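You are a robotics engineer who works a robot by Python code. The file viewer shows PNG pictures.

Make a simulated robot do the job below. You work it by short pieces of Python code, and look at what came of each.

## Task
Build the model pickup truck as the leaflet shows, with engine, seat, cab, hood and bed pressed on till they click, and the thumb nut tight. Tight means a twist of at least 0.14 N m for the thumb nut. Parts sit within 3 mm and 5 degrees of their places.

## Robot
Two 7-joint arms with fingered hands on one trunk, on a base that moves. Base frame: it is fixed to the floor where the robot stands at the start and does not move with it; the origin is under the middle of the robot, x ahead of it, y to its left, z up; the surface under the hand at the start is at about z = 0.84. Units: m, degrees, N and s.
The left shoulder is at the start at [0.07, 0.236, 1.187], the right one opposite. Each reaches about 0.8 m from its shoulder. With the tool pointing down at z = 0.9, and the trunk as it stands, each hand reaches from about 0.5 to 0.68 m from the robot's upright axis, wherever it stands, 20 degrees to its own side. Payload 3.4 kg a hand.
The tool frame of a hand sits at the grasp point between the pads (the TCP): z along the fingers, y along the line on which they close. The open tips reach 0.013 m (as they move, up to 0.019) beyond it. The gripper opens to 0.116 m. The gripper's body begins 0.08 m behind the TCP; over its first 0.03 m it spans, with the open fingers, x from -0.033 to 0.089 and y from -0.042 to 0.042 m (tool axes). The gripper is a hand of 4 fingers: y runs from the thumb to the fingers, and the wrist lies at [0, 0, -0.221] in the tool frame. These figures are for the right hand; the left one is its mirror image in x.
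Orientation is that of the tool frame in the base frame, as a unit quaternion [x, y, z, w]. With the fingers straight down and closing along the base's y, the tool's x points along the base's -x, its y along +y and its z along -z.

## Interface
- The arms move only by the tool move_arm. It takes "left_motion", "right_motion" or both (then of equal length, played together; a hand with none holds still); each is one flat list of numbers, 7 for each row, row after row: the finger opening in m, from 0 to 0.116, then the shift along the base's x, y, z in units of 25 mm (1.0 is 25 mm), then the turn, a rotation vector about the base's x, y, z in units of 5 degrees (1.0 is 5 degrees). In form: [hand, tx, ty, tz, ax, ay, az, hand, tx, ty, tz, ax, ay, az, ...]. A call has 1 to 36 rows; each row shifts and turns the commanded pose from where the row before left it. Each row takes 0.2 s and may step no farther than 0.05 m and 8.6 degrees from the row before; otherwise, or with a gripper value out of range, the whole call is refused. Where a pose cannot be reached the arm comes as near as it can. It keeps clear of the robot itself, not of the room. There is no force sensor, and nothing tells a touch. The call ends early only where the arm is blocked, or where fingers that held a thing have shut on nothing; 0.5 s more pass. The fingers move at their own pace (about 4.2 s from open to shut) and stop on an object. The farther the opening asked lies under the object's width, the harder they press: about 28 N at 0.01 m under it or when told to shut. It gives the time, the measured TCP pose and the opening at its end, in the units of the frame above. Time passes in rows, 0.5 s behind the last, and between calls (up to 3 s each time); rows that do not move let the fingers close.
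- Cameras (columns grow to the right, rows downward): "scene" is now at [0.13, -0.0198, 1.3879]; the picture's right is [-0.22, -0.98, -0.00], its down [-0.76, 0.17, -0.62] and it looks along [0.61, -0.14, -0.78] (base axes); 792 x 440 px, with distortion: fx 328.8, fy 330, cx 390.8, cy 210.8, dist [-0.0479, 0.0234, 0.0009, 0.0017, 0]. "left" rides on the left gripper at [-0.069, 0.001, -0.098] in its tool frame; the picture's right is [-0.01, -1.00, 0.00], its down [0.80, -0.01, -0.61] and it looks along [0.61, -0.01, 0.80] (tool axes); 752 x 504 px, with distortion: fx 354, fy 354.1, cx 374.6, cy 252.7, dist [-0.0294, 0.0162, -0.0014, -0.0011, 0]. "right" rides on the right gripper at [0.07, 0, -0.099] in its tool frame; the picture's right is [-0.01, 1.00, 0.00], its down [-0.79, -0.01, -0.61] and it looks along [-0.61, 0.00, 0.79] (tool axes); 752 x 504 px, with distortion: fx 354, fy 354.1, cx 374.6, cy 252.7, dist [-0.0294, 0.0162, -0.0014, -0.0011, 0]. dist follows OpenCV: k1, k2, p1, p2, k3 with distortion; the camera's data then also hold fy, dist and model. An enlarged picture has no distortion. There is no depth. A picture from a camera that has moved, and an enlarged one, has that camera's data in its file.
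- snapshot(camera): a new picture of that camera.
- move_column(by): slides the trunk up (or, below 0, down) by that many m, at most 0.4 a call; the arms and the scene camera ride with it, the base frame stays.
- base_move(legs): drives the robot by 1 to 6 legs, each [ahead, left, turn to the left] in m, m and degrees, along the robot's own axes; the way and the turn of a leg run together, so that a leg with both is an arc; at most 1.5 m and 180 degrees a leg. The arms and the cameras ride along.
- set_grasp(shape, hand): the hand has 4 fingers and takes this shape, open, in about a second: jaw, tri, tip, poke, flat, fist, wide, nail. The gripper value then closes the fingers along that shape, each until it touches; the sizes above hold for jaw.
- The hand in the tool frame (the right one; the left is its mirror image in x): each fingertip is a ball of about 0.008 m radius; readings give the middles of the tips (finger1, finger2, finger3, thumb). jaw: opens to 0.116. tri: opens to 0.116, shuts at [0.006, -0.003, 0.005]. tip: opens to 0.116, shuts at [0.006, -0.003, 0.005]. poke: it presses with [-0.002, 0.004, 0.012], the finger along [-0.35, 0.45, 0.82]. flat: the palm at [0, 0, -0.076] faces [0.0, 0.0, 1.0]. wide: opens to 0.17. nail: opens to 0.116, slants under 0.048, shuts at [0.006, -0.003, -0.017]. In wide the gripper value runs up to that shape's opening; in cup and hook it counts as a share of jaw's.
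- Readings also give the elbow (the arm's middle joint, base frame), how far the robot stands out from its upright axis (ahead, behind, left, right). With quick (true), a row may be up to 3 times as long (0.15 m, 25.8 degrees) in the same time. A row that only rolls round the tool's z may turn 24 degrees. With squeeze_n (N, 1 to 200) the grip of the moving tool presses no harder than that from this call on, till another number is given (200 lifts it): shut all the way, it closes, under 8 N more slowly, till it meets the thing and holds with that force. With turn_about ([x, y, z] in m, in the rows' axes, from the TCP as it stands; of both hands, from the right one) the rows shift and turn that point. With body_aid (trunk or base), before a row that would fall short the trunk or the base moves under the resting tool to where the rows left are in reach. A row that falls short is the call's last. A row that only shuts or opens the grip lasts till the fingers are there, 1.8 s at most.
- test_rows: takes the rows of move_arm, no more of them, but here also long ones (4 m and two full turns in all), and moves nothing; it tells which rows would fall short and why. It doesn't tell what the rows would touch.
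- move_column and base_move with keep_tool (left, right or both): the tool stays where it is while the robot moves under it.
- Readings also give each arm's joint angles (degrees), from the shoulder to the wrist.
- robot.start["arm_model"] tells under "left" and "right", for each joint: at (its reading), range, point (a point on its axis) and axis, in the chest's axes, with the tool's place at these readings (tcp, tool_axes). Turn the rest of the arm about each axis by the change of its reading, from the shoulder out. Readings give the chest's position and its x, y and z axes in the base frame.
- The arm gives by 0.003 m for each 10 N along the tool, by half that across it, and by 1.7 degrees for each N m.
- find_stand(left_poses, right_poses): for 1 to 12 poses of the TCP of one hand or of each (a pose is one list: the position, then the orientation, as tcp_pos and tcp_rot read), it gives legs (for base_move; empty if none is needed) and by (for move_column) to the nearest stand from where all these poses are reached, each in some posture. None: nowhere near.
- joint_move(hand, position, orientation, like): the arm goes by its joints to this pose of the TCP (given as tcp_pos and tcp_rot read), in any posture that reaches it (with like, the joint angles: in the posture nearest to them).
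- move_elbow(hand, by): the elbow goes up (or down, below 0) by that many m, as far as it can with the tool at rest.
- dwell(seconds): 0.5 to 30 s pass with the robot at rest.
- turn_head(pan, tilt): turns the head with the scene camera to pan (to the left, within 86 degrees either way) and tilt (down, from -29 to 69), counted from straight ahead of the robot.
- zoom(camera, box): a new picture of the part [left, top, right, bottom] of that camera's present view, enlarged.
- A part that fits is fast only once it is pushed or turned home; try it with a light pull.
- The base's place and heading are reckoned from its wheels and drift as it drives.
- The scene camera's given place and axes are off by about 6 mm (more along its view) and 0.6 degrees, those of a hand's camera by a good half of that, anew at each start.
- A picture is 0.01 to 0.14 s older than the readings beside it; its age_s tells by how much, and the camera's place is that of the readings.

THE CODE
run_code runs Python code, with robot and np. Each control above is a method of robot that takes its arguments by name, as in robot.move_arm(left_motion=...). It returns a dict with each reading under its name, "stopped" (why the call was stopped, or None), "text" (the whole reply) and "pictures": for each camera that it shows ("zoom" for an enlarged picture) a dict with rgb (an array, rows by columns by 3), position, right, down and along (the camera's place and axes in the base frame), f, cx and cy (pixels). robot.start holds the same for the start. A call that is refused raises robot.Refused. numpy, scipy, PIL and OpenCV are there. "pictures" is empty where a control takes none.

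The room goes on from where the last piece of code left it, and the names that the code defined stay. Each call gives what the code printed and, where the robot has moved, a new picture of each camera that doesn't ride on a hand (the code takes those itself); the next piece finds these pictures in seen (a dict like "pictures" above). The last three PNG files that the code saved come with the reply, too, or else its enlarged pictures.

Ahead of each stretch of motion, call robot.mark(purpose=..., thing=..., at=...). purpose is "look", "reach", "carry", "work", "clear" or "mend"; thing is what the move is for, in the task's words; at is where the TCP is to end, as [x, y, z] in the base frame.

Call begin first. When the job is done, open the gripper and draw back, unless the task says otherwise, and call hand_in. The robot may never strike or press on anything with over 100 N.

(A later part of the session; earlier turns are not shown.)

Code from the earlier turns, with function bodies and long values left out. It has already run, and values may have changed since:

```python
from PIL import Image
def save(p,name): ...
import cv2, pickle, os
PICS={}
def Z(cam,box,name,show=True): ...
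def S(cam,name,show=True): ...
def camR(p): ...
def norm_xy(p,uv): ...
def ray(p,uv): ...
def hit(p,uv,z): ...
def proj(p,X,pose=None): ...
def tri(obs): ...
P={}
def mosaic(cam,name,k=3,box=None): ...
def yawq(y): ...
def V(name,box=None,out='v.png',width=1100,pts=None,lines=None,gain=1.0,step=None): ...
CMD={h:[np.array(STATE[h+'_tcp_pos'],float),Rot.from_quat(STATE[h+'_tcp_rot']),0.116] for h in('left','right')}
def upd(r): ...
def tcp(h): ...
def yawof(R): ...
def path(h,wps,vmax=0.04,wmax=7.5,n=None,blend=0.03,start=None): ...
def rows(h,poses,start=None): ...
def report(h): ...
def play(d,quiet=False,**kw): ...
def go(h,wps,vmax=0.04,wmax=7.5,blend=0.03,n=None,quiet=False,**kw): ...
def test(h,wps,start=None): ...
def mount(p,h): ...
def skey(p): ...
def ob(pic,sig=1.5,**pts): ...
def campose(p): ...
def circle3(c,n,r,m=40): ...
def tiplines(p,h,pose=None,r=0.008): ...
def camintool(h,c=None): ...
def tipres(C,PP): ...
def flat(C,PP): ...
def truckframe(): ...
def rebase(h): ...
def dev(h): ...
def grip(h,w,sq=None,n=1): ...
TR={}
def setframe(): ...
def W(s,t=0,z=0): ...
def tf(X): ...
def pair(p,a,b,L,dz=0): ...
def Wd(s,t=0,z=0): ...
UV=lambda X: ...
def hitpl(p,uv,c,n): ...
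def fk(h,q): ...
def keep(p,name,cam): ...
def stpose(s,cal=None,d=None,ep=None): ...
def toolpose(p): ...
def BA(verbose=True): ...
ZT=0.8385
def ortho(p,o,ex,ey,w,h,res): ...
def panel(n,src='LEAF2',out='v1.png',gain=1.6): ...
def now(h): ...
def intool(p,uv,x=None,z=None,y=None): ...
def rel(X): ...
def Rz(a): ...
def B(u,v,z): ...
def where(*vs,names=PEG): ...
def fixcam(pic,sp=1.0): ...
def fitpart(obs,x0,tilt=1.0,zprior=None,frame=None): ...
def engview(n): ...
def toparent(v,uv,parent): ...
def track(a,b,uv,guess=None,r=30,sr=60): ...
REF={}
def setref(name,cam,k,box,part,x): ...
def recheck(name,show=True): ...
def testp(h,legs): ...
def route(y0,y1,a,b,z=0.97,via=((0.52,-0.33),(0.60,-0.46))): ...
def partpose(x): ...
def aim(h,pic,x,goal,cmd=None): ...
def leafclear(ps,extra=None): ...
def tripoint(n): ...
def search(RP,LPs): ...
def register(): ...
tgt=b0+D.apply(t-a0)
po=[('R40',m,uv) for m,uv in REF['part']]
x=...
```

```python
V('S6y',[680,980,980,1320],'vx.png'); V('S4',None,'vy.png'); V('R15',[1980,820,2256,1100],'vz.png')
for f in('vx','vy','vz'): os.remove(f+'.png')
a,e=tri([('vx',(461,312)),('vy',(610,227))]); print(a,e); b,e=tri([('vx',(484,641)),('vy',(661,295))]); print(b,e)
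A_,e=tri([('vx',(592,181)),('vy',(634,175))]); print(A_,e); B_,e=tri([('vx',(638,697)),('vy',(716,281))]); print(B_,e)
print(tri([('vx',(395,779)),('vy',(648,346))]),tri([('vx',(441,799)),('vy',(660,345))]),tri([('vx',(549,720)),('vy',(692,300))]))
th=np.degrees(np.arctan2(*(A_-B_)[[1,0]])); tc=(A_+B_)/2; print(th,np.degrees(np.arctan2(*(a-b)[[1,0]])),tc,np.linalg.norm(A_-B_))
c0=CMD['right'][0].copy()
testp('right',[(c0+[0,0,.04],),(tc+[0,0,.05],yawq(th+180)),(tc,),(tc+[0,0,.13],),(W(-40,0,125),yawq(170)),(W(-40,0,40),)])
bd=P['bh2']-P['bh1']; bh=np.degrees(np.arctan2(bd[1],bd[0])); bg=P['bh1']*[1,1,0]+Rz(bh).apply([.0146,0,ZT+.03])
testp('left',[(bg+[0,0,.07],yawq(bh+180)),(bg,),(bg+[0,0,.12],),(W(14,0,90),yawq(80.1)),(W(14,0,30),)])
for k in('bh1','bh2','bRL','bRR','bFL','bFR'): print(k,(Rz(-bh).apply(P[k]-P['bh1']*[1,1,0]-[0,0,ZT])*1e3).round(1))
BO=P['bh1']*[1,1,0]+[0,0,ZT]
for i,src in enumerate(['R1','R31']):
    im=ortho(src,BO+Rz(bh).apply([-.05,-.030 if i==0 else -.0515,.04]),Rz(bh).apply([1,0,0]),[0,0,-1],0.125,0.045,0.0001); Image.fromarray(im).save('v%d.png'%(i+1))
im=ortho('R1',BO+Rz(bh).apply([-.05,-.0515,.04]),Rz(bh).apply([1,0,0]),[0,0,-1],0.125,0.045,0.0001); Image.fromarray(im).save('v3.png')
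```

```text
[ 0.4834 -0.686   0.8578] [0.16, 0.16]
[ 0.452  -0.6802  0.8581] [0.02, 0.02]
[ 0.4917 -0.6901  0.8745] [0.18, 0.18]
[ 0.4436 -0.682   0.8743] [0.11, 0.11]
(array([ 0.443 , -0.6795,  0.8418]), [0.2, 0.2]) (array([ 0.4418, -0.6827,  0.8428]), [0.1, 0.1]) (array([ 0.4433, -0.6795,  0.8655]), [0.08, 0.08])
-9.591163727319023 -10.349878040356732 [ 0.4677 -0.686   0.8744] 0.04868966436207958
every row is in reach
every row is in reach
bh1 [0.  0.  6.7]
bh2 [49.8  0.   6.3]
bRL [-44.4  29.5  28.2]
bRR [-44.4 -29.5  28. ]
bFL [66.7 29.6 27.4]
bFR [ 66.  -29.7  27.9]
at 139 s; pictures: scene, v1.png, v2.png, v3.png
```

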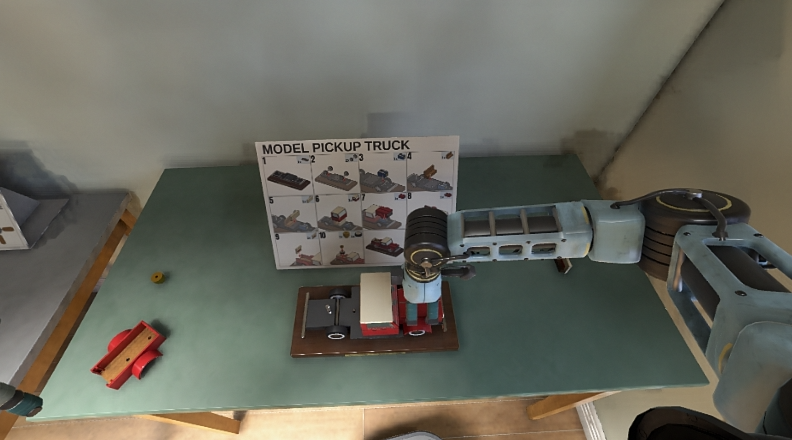

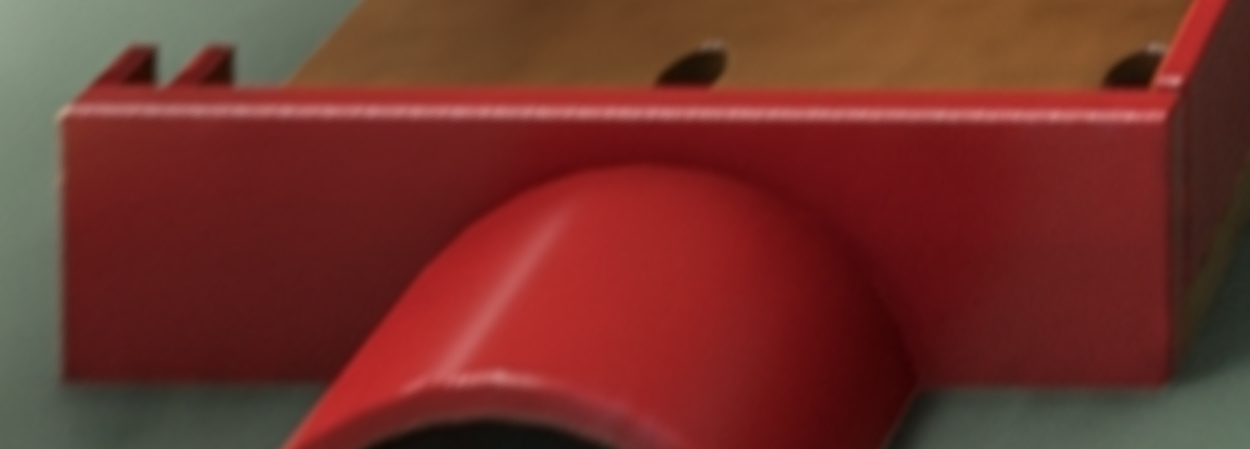

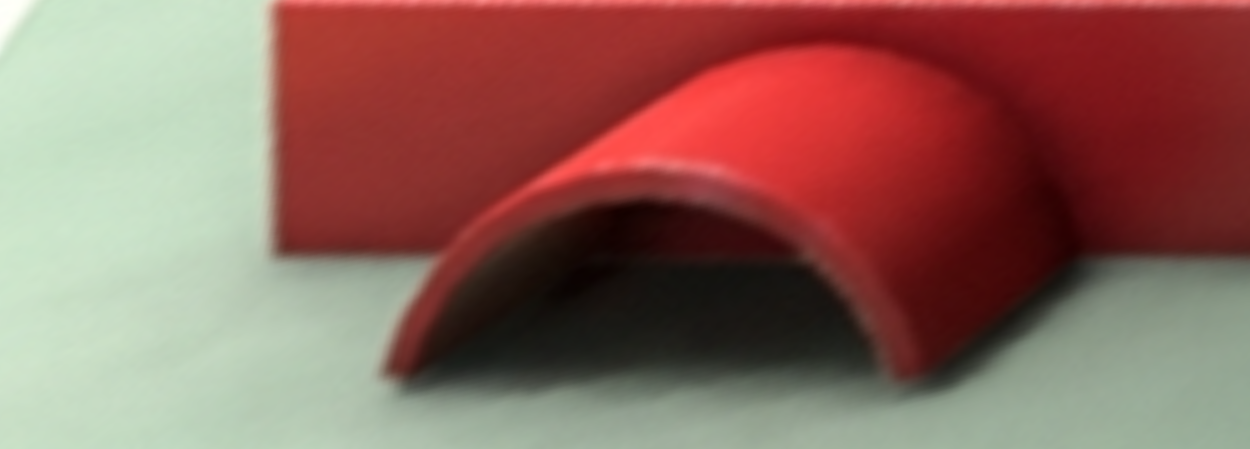

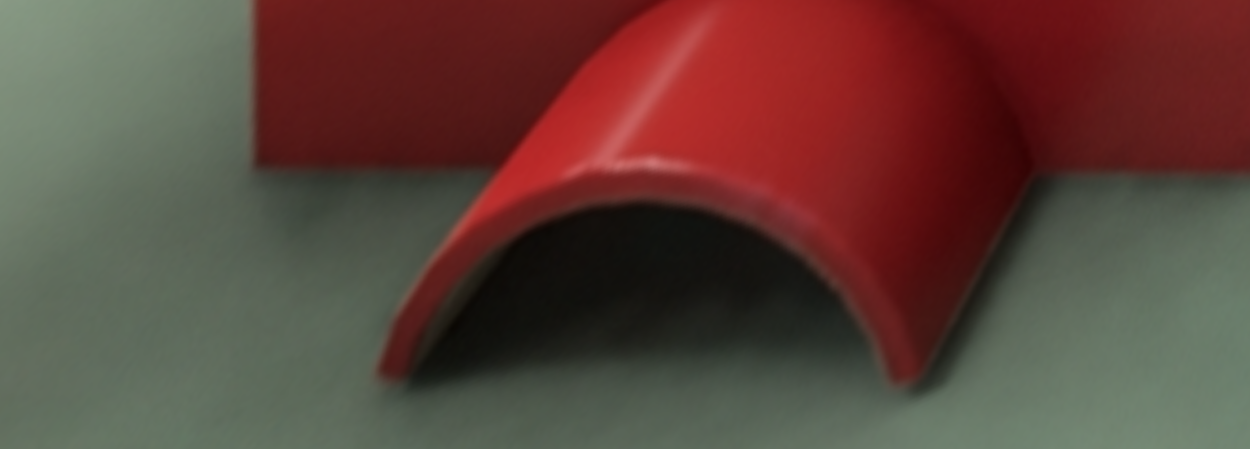

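```python
th=-9.9
robot.mark(purpose='clear',thing='hood',at=list(c0+[0,0,.04]))
grip('right',0.072)
robot.mark(purpose='reach',thing='tailgate',at=list(tc))
go('right',[(c0+[0,0,.03],),(c0+Wd(60,0,38),yawq(95)),(tc+[0,0,.065],yawq(th+180),0.028),(tc+[0,0,.04],)],blend=0.03); dev('right')
rebase('left')
robot.mark(purpose='reach',thing='bed',at=list(bg))
go('left',[(bg+[0,0,.10],yawq(bh+180),0.078),(bg+[0,0,.04],)],blend=0.05); dev('left')
mosaic('left','L8',4,[200,0,560,320]); V('L8',None,'v1.png',gain=1.2); where('v1',names=['bh1','bh2','bRL','bRR','bFL','bFR'])
mosaic('right','R43',6,[310,60,440,260]); V('R43',None,'v2.png',gain=1.3)
mosaic('scene','S13',6,[280,255,470,365]); V('S13',None,'v3.png',gain=1.2)
```

```text
right tcp [ 0.4224 -0.3097  0.9232] yaw 80.92 err mm [-0.7  4.9  0.2] deg [0.28 0.07 0.3 ] w 0.0728 stopped None t 140.6
[[0.0192, 0.0441, 0.0047], [-0.0197, 0.044, 0.0047], [-0.0186, -0.0447, 0.0054], [0.0192, -0.0446, 0.0046]]
right tcp [ 0.4668 -0.6833  0.9142] yaw -189.87 err mm [-0.9  2.7 -0.2] deg [0.04 0.46 0.03] w 0.0277 stopped None t 144.9
right at [ 0.4671 -0.6829  0.9149] dev mm [-0.58  3.16  0.51] deg [-0.    0.25  0.1 ]
left rebase by [-0.93  2.09 -1.95] [-0.31  0.1   0.13]
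left tcp [0.4678 0.275  0.911 ] yaw -222.45 err mm [-1.5  0.9  2.5] deg [ 0.13 -0.3  -0.37] w 0.0794 stopped None t 147.6
left at [0.4686 0.2753 0.9105] dev mm [-0.71  1.22  2.02] deg [ 0.26 -0.27 -0.19]
v1 {'bh1': (489, 414), 'bh2': (488, 653), 'bRL': (721, 140), 'bRR': (260, 137), 'bFL': (638, 784), 'bFR': (336, 783)}
at 148 s; pictures: scene, v1.png, v2.png, v3.png
```

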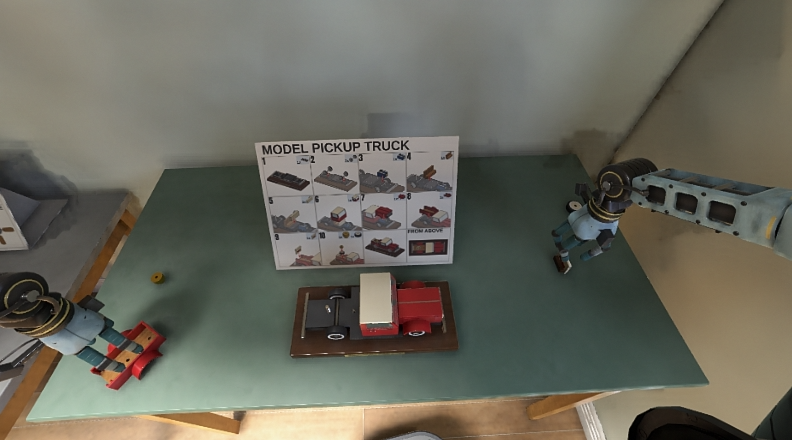

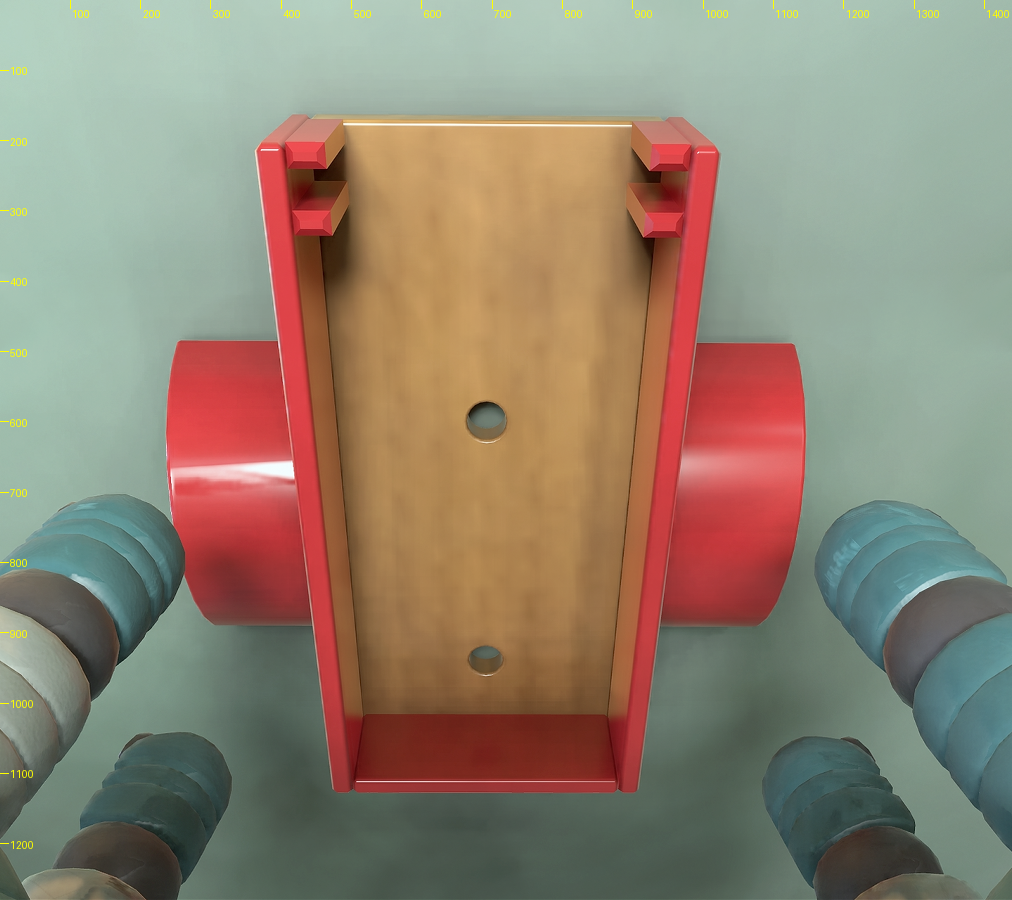

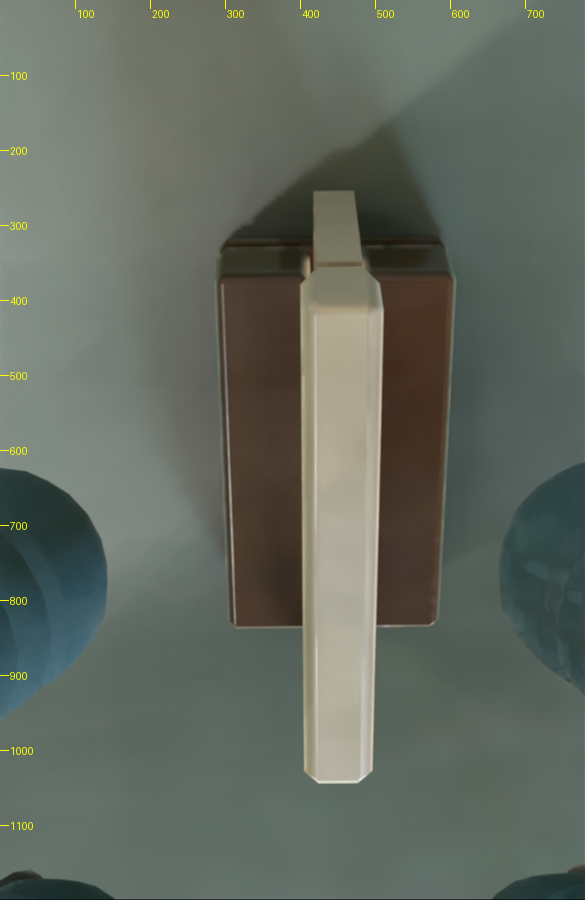

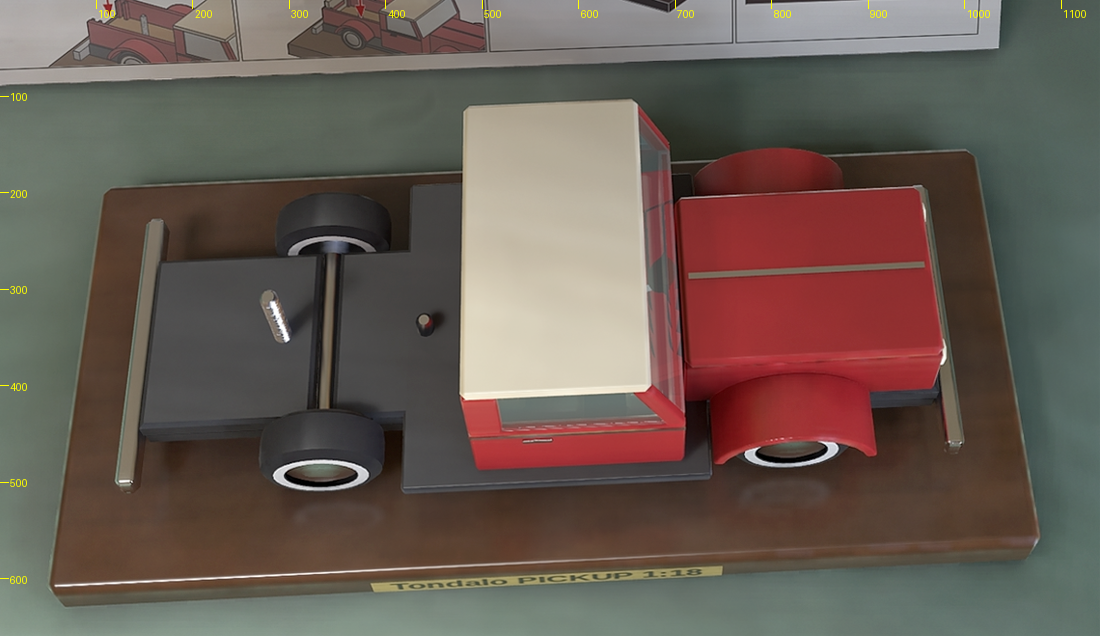

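```python
PICS['tgA']=PICS['v2']; PICS['bedA']=PICS['v1']
ob('v1',sig=1,bh1=(486.5,421),bh2=(486,660)); ob('v1',sig=3,bRR=(257,149),bRL=(719,152),bFR=(334,790),bFL=(638,791)); fixcam('v1',1.5)
p=PICS['v1']; t,Q=toolpose(p); print(t)
zb=ZT
a,b=rel(hit(p,(486.5,421),zb+.006)),rel(hit(p,(486,660),zb+.006)); print(a,b,[rel(hit(p,uv,zb+.0275)) for uv in[(256,151),(720,154),(333,788),(639,790)]])
m=a+(b-a)*15/50; dy=np.degrees(np.arctan2(b[1]-a[1],b[0]-a[0])); print(m,dy)
dxy=Q@np.array([m[0],m[1],50])/1000; dxy[2]=0
c0=CMD['left'][0].copy(); dz=ZT+0.0310-t[2]; Rg=Rz(-dy)*CMD['left'][1]
if np.linalg.norm(dxy)<0.006:
    go('left',[(c0+dxy+[0,0,-.015],Rg,0.07),(c0+dxy+[0,0,dz],)],vmax=0.015); dev('left')
    mosaic('left','L9',4,[180,20,580,380]); V('L9',None,'v1.png',gain=1.2); where('v1',names=['bh1','bh2','bRL','bRR','bFL','bFR'])
    grip('left',0.045,25)
    mosaic('left','L10',4,[180,20,580,380]); V('L10',None,'v2.png',gain=1.2); Z('scene',[60,310,192,395],'z1')
```

```text
cam fix [-0.38  0.92 -0.74] [0.02 0.01 0.  ] max res 0.9 tool [-408.1  -54.1   22.3]
[0.4691 0.2765 0.9093]
[-12.6   2.2  64.8] [37.5  2.  64.8] [array([-56.6,  32. ,  43.1]), array([-56.7, -27.9,  43.5]), array([53.2, 31.7, 43.1]), array([ 53.5, -28.3,  43.5])]
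[ 2.43  2.14 64.8 ] -0.228724451725168
left tcp [0.4698 0.2706 0.8732] yaw -222.31 err mm [-0.1 -0.5  4.5] deg [ 0.25  0.03 -0.45] w 0.0699 stopped None t 149.0
left at [0.4699 0.2721 0.8718] dev mm [-0.06  1.05  3.09] deg [ 0.28 -0.07 -0.42]
v1 {'bh1': (493, 402), 'bh2': (490, 640), 'bRL': (772, 114), 'bRR': (225, 111), 'bFL': (651, 784), 'bFR': (328, 784)}
left tcp [0.4702 0.271  0.8731] yaw -222.35 err mm [ 0.3 -0.1  4.4] deg [ 0.11 -0.04 -0.49] w 0.0534 stopped None t 150.1
[[-0.0194, 0.0355, 0.0035], [0.0185, 0.0348, 0.0046], [0.0189, -0.0342, 0.0045], [-0.0188, -0.0335, 0.0034]]
at 150 s; pictures: scene, v1.png, v2.png, z1.png
```

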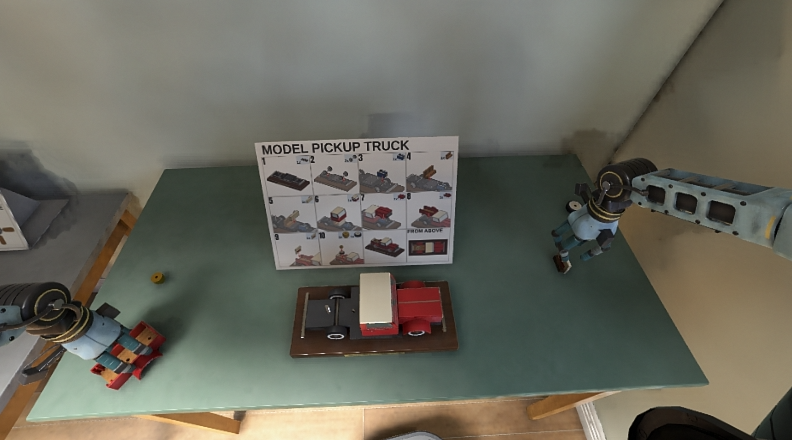

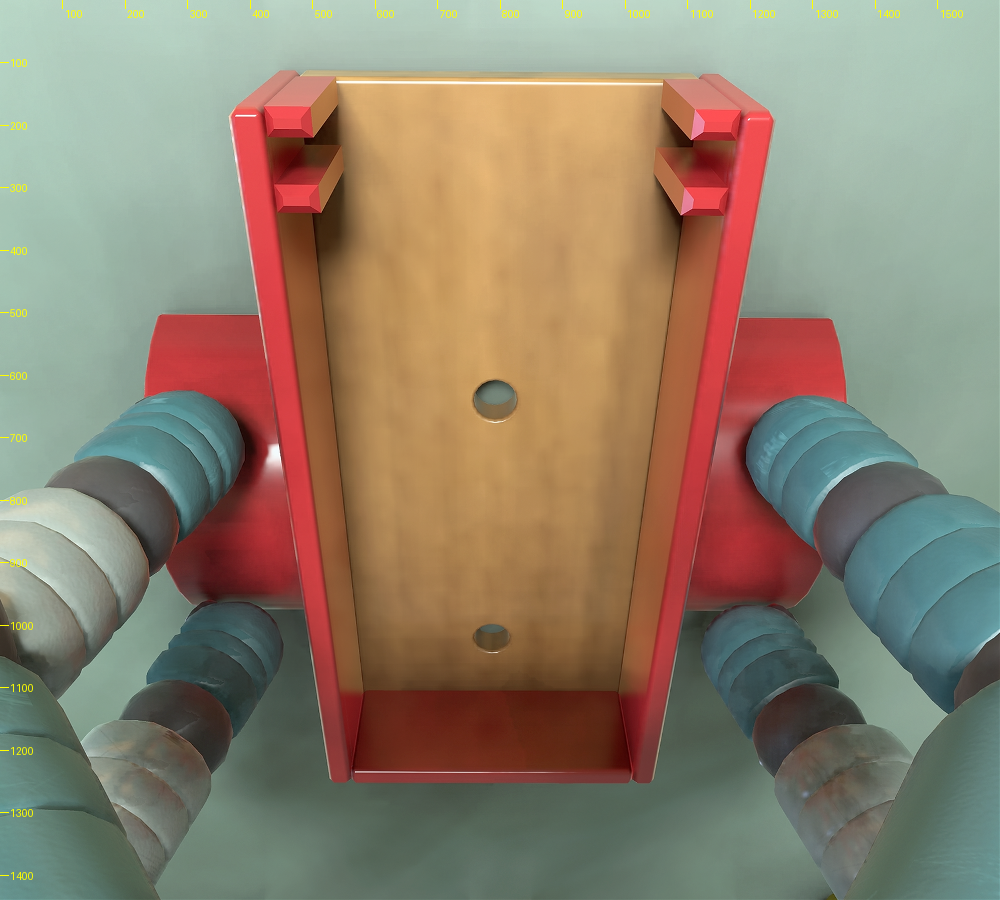

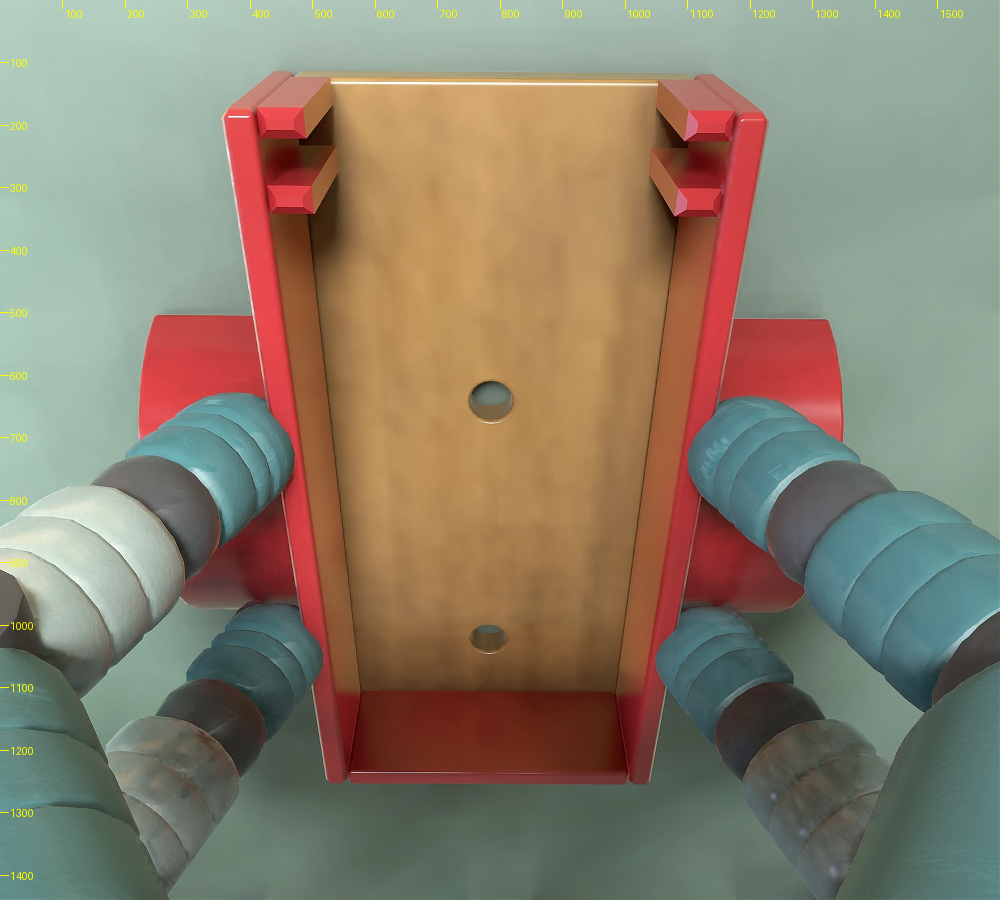

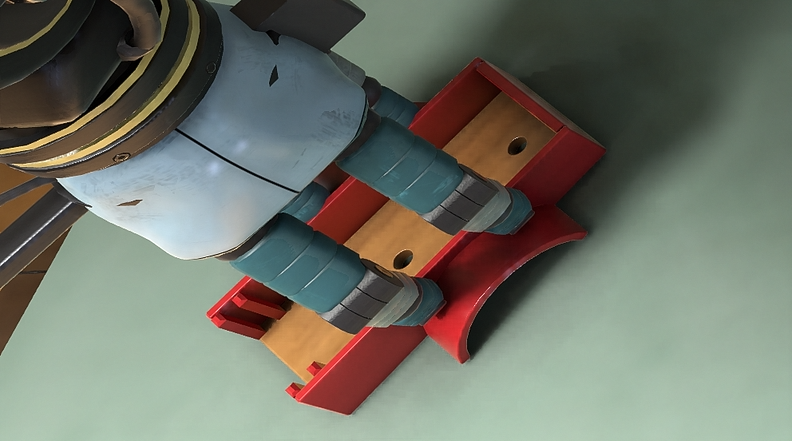

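```python
PICS['bedB']=PICS['v1'];PICS['bedC']=PICS['v2']
ob('v1',sig=1,bh1=(495,400.5),bh2=(492,638)); ob('v1',sig=3,bRR=(231,114),bRL=(773,117),bFR=(331,780),bFL=(652,781)); fixcam('v1',2)
t,Q=toolpose('v1'); print(t)
BA_=dict(h1=(486.5,421),h2=(486,660),fR=(179,341),fL=(795,344),iR=(365,714),iL=(609,715),rR=(344,120),rL=(632,122),sR=(345,182),sL=(630,183),cR=(256,151),cL=(720,154))
BB_=dict(h1=(495,400.5),h2=(492,638),fR=(160,315),fL=(832,319),iR=(363,690),iL=(619,691),rR=(335,77),rL=(663,80),sR=(339,146),sL=(657,148),cR=(230,116),cL=(774,119))
BC_=dict(h1=(491,401.5),h2=(488.5,639),fR=(155,316),fL=(829,320),iR=(360,691),iL=(616,692),rR=(330,78),rL=(658,81),sR=(334,147),sL=(652,149),cR=(222,117),cL=(768,120))
ZB=dict(h1=6,h2=6,fR=3,fL=3,iR=6,iL=6,rR=6,rL=6,sR=6,sL=6,cR=27.5,cL=27.5)
for pic,D_ in(('bedA',BA_),('bedB',BB_)):
    a,b=pair(PICS[pic],D_['h1'],D_['h2'],0.0499); z0=a[2]-.006; ya=np.degrees(np.arctan2(*(b-a)[[1,0]]))
    BM={k:Rz(-ya).apply(hit(PICS[pic],uv,z0+ZB[k]/1e3)-[a[0],a[1],z0])*1e3 for k,uv in D_.items()}; print(z0,{k:v.round(1).tolist() for k,v in BM.items()})
def inhand(pic,obs,x0):
    t,Q=toolpose(pic); F=Q@np.diag([1,-1,-1])
    return fitpart(obs,x0,frame=lambda s,t_,z:t+F@np.array([s,t_,z])/1e3)
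xh=inhand('bedC',[('bedC',BM[k],uv) for k,uv in BC_.items()],[-15,0,-33,0,0,0])
robot.mark(purpose='carry',thing='bed',at=list(W(15,0,33)))
go('left',[(CMD['left'][0]+[0,0,.012],)],vmax=0.008); dev('left')
mosaic('left','L11',4,[180,20,580,380]); V('L11',None,'v2.png',gain=1.2)
tr={k:track('bedC','v2',uv,r=12,sr=25)[0] for k,uv in BC_.items()}
xh=inhand('v2',[('v2',BM[k],uv) for k,uv in tr.items()],xh)
```

```text
cam fix [-0.43 -0.01  1.07] [-0.01 -0.01  0.02] max res 0.8 tool [-405.4  -53.2  -15.5]
[0.4695 0.2737 0.8715]
0.8392049408463895 {'h1': [0.0, 0.0, 6.0], 'h2': [49.9, 0.0, 6.0], 'fR': [-12.4, -51.3, 3.0], 'fL': [-12.3, 51.7, 3.0], 'iR': [63.7, -25.5, 6.0], 'iL': [64.0, 26.0, 6.0], 'rR': [-44.8, -20.7, 6.0], 'rL': [-44.7, 21.0, 6.0], 'sR': [-36.8, -21.2, 6.0], 'sL': [-36.8, 21.4, 6.0], 'cR': [-43.9, -29.7, 27.5], 'cL': [-43.8, 29.9, 27.5]}
0.8387765935409363 {'h1': [0.0, 0.0, 6.0], 'h2': [49.9, -0.0, 6.0], 'fR': [-12.6, -51.3, 3.0], 'fL': [-12.4, 51.7, 3.0], 'iR': [63.9, -26.0, 6.0], 'iL': [64.1, 25.9, 6.0], 'rR': [-45.0, -21.0, 6.0], 'rL': [-44.9, 21.1, 6.0], 'sR': [-36.9, -21.3, 6.0], 'sL': [-36.9, 21.3, 6.0], 'cR': [-44.1, -29.7, 27.5], 'cL': [-44.1, 29.9, 27.5]}
part [-14.84  -0.68 -32.48  -0.07  -0.07   0.19] +- [0.09 0.07 0.21 0.24 0.17 0.08] res px [-0.2  0.1  0.2  0.1  0.5 -0.2 -0.3  0.2 -0.1 -0.2  0.1  0.3 -0.7 -0.2  0.1 -0.3 -0.4 -0.1  0.3 -0.1  0.5  0.2 -0.   0.1]
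left tcp [0.47   0.2707 0.8814] yaw -221.94 err mm [ 0.1 -0.4  0.7] deg [-0.   -0.   -0.08] w 0.0534 stopped None t 152.2
left at [0.4701 0.2707 0.881 ] dev mm [ 0.15 -0.34  0.25] deg [ 0.09 -0.05  0.04]
part [-14.84  -0.67 -32.47   0.01  -0.05   0.22] +- [0.09 0.07 0.21 0.24 0.17 0.08] res px [-2.2 -1.6  0.1  0.2  0.7 -0.1 -0.   0.2  0.1  0.1  0.4  0.5 -0.4 -0.   0.3 -0.2 -0.6  0.5  0.5 -0.4  0.6  0.3  0.3  0.2]
at 152 s; pictures: scene, v2.png
```

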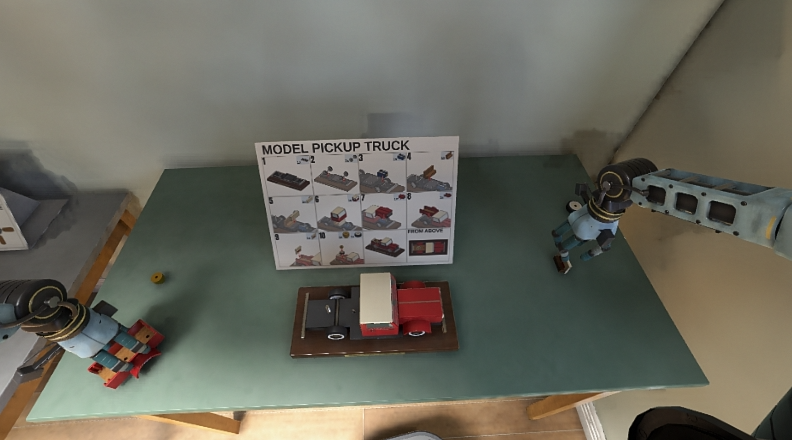

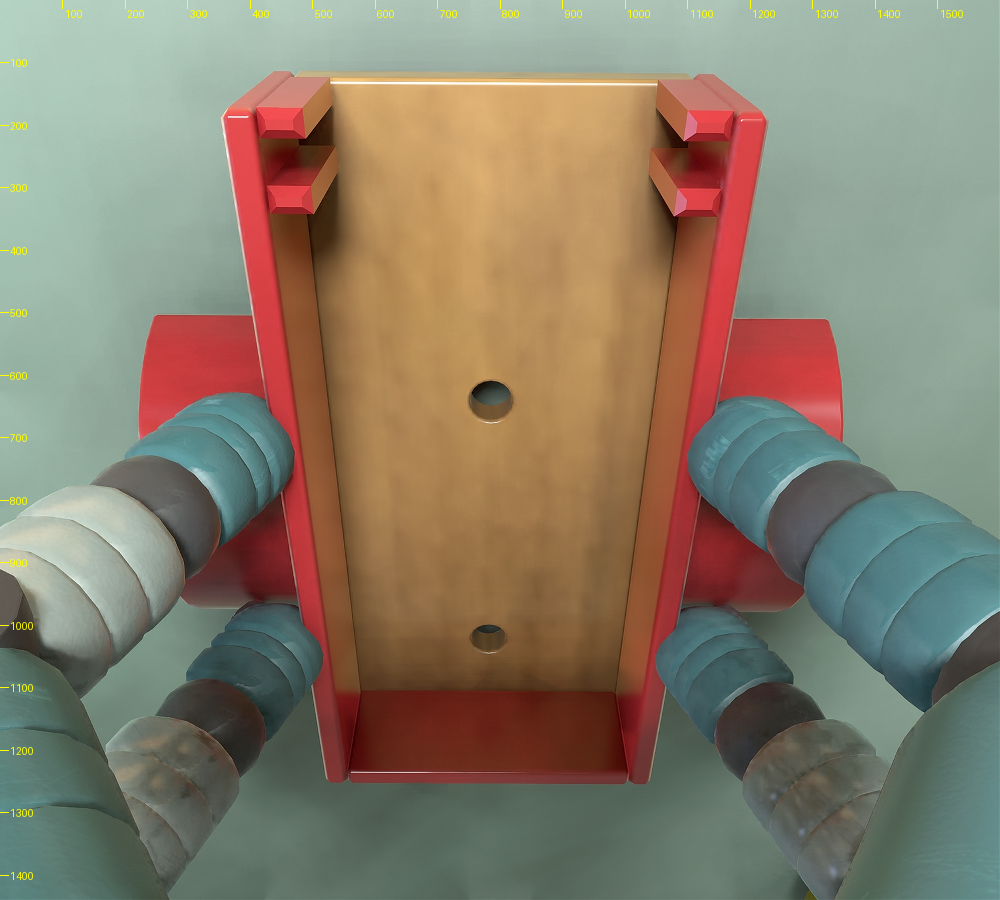

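```python
Rt=yawq(TR['yaw']+180-0.2); tgt=W(14.84,0.67,32.0)
c0=CMD['left'][0].copy()
go('left',[(c0*[1,1,0]+[0,0,.965],),(tgt+Wd(-60,0,46),Rt),(tgt+Wd(-6,0,40),)],vmax=0.03,blend=0.05); dev('left')
mosaic('left','L12',4,[130,0,630,504]); V('L12',None,'v1.png',gain=1.2); V('L12',[400,0,1600,800],'v2.png',gain=1.3,width=1400); Z('scene',[270,265,402,345],'z1')
V('L4',[650,0,1650,500],'v3.png',gain=1.5,width=1400)
```

```text
left tcp [ 0.4524 -0.1446  0.9591] yaw 79.70 err mm [ 1.1 -0.9  0.1] deg [-0.09 -0.07 -0.2 ] w 0.0534 stopped None t 157.2
left at [ 0.4519 -0.1445  0.9592] dev mm [ 0.57 -0.88  0.18] deg [-0.14 -0.01 -0.05]
at 157 s; pictures: scene, v2.png, z1.png, v3.png
```

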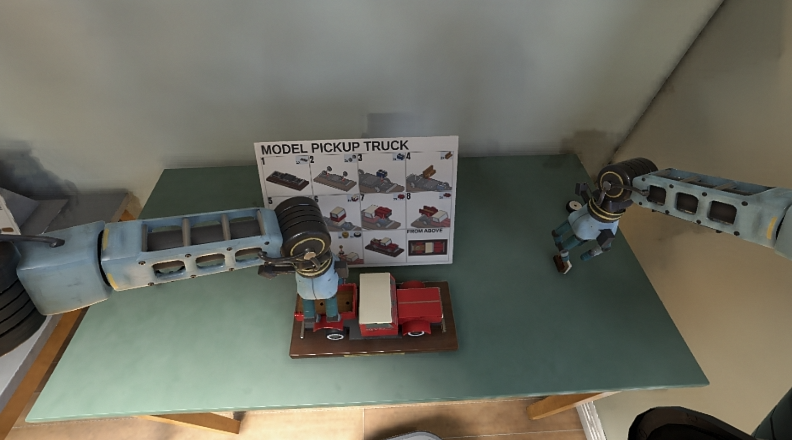

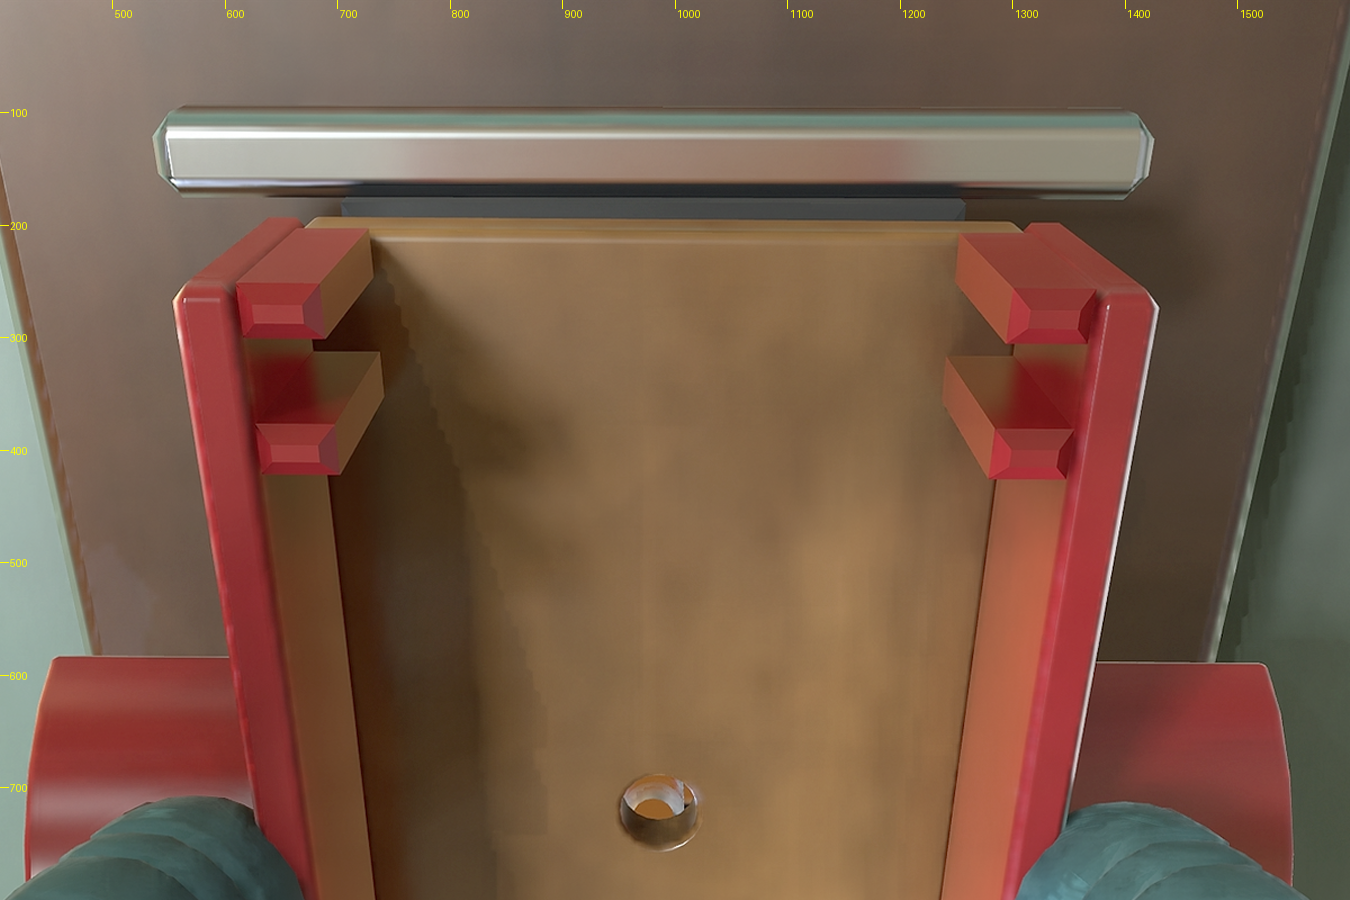

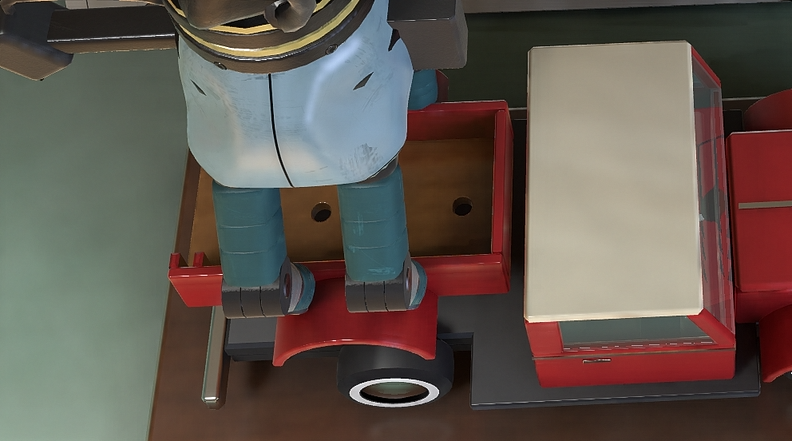

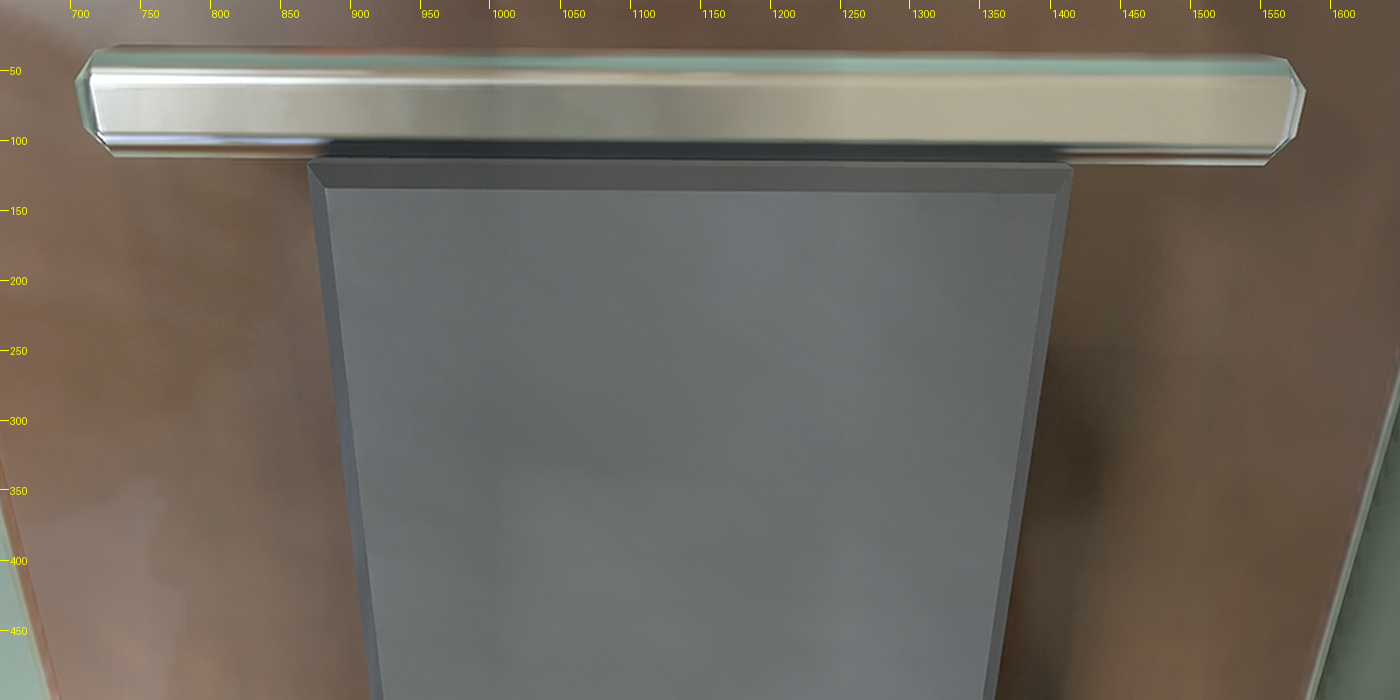

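```python
p=PICS['v3']; zc=TR['o'][2]
P['crN']=hit(p,(308,163),zc-.0018); P['crF']=hit(p,(1073,169),zc-.0018); P['rbN']=hit(p,(76,81),zc+.0005); P['rbF']=hit(p,(1305,91),zc+.0005)
print([tf(P[k]) for k in('crN','crF','rbN','rbF')])
ob('v2',sig=1.3,crN=(342,203),crF=(965,206),rbN=(153,136),rbF=(1154,139)); ob('v2',sig=2.5,stud=(655,819))
fixcam('v2',1.5)
uvb={k:np.array(uv)*1.6+[200,80] for k,uv in BC_.items()}
po=[('L12',BM[k],track('L11','L12',np.array(BC_[k])*1.6,uvb[k],r=14,sr=8)[0] if k not in('h1','h2','fR','fL','cR','cL') else uvb[k]) for k in BC_]
print([np.round(o[2]-uvb[k],1).tolist() for o,k in zip(po,BC_)], toparent('v2',(660,812),'L12')-uvb['h1'])
po=[('L12',BM[k],uvb[k]) for k in BC_]
x=fitpart(po,[-6,0,40,0,0,0],tilt=0.5)
V('L12',None,'v1.png',gain=1.2,pts=proj(PICS['L12'],[W(68.3,s,68.7) for s in(49,-49)]+[W(125,s,68) for s in(49.8,-49.8)]))
print(proj(PICS['v1'],[W(68.3,s,68.7) for s in(49,-49)]))
```

```text
[array([-47.4, -29.9,  -1.8]), array([-47.4,  29.9,  -1.8]), array([-52.8, -46.1,   0.5]), array([-52.8,  45.8,   0.5])]
cam fix [ 0.34  1.06 -1.71] [ 0.03 -0.02 -0.04] max res 2.1 tool [ 8.5  1.  70.5]
[[0.0, 0.0], [0.0, 0.0], [0.0, 0.0], [0.0, 0.0], [0.8, 1.8], [-0.2, 0.1], [6.0, 0.3], [-8.0, 1.0], [-8.0, -8.0], [-3.9, -6.9], [0.0, 0.0], [0.0, 0.0]] [ 1.0667 -0.6222]
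part [-6.31  0.43 38.   -0.01 -0.17 -0.09] +- [0.06 0.05 0.13 0.15 0.1  0.05] res px [-0.3  0.2  0.4  0.1  0.7 -0.2 -0.5  0.3 -0.2 -0.3  0.2  0.5 -1.1 -0.3  0.1 -0.4 -0.7 -0.2  0.5 -0.2  0.9  0.4  0.   0.2]
[[622.839  624.981 ]
 [250.4755 624.2762]]
at 157 s; pictures: v1.png
```

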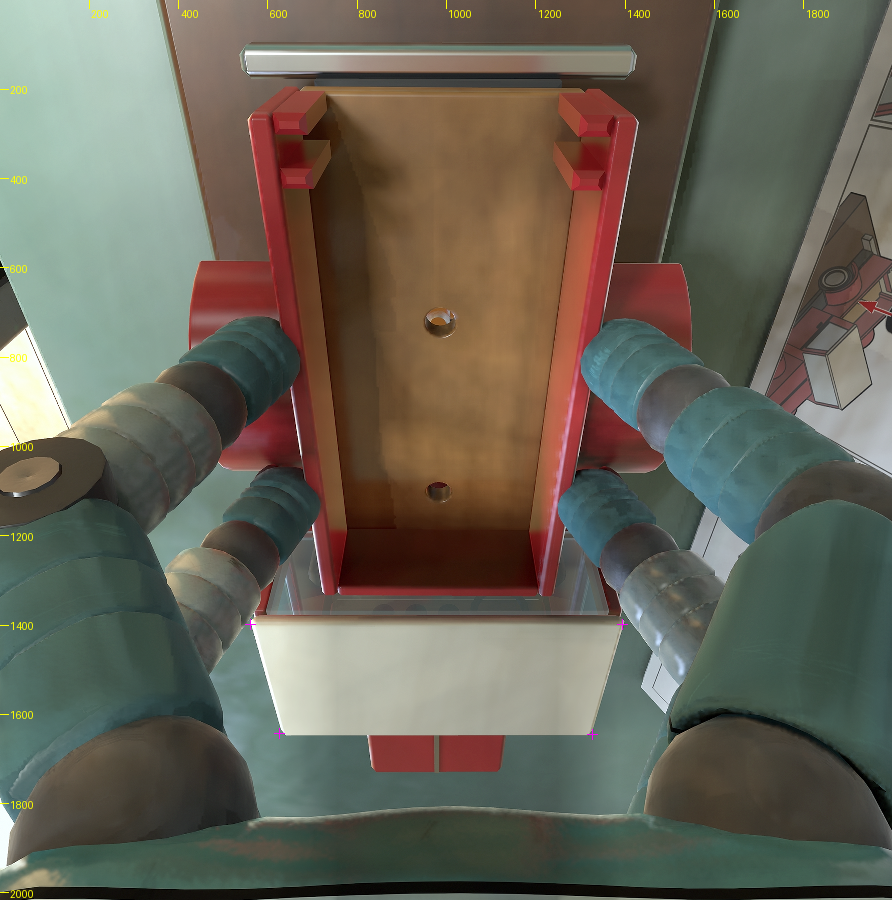

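```python
setref('L12','left',4,[130,0,630,504],[po[i] for i in(1,2,3,4,5,10,11)],x); REF['r']=22; REF['world'].pop('stud')
go('left',[aim('left','L12',x,[-0.3,0,35,0,0,0])],vmax=0.003); dev('left')
x=recheck('L13',False); V('L13',[400,0,1600,800],'v2.png',gain=1.3,width=1400); where('v2',names=['stud','rbN','rbF','crN','crF']); Z('scene',[270,265,402,345],'z1')
```

```text
left tcp [ 0.4505 -0.1503  0.9563] yaw 79.77 err mm [ 0.6 -0.7  0.3] deg [-0.32  0.06 -0.22] w 0.0534 stopped None t 158.5
left at [ 0.4511 -0.1502  0.9561] dev mm [ 1.25 -0.57  0.11] deg [-0.28 -0.01 -0.09]
cam fix [-1.02  1.2  -1.46] [ 0.03  0.02 -0.04] max res 0.8 tool [14.   0.8 67.3]
lost ['crN', 'crF'] shift in hand px [[0.0, 0.0], [-0.1, -0.0], [0.0, 0.0], [-0.0, 0.0], [0.0, 0.1], [-0.0, 0.0], [0.0, -0.0]]
part [-0.82  0.24 34.94 -0.03 -0.11 -0.03] +- [0.08 0.06 0.15 0.16 0.11 0.06] res px [ 0.3  0.1  0.1 -0.2 -0.3 -0.  -0.4 -0.3  0.2  0.2 -0.1  0.2  0.2 -0.1]
v2 {'stud': (655, 782), 'rbN': (136, 66), 'rbF': (1175, 71), 'crN': (330, 136), 'crF': (983, 139)}
at 158 s; pictures: scene, v2.png, z1.png
```

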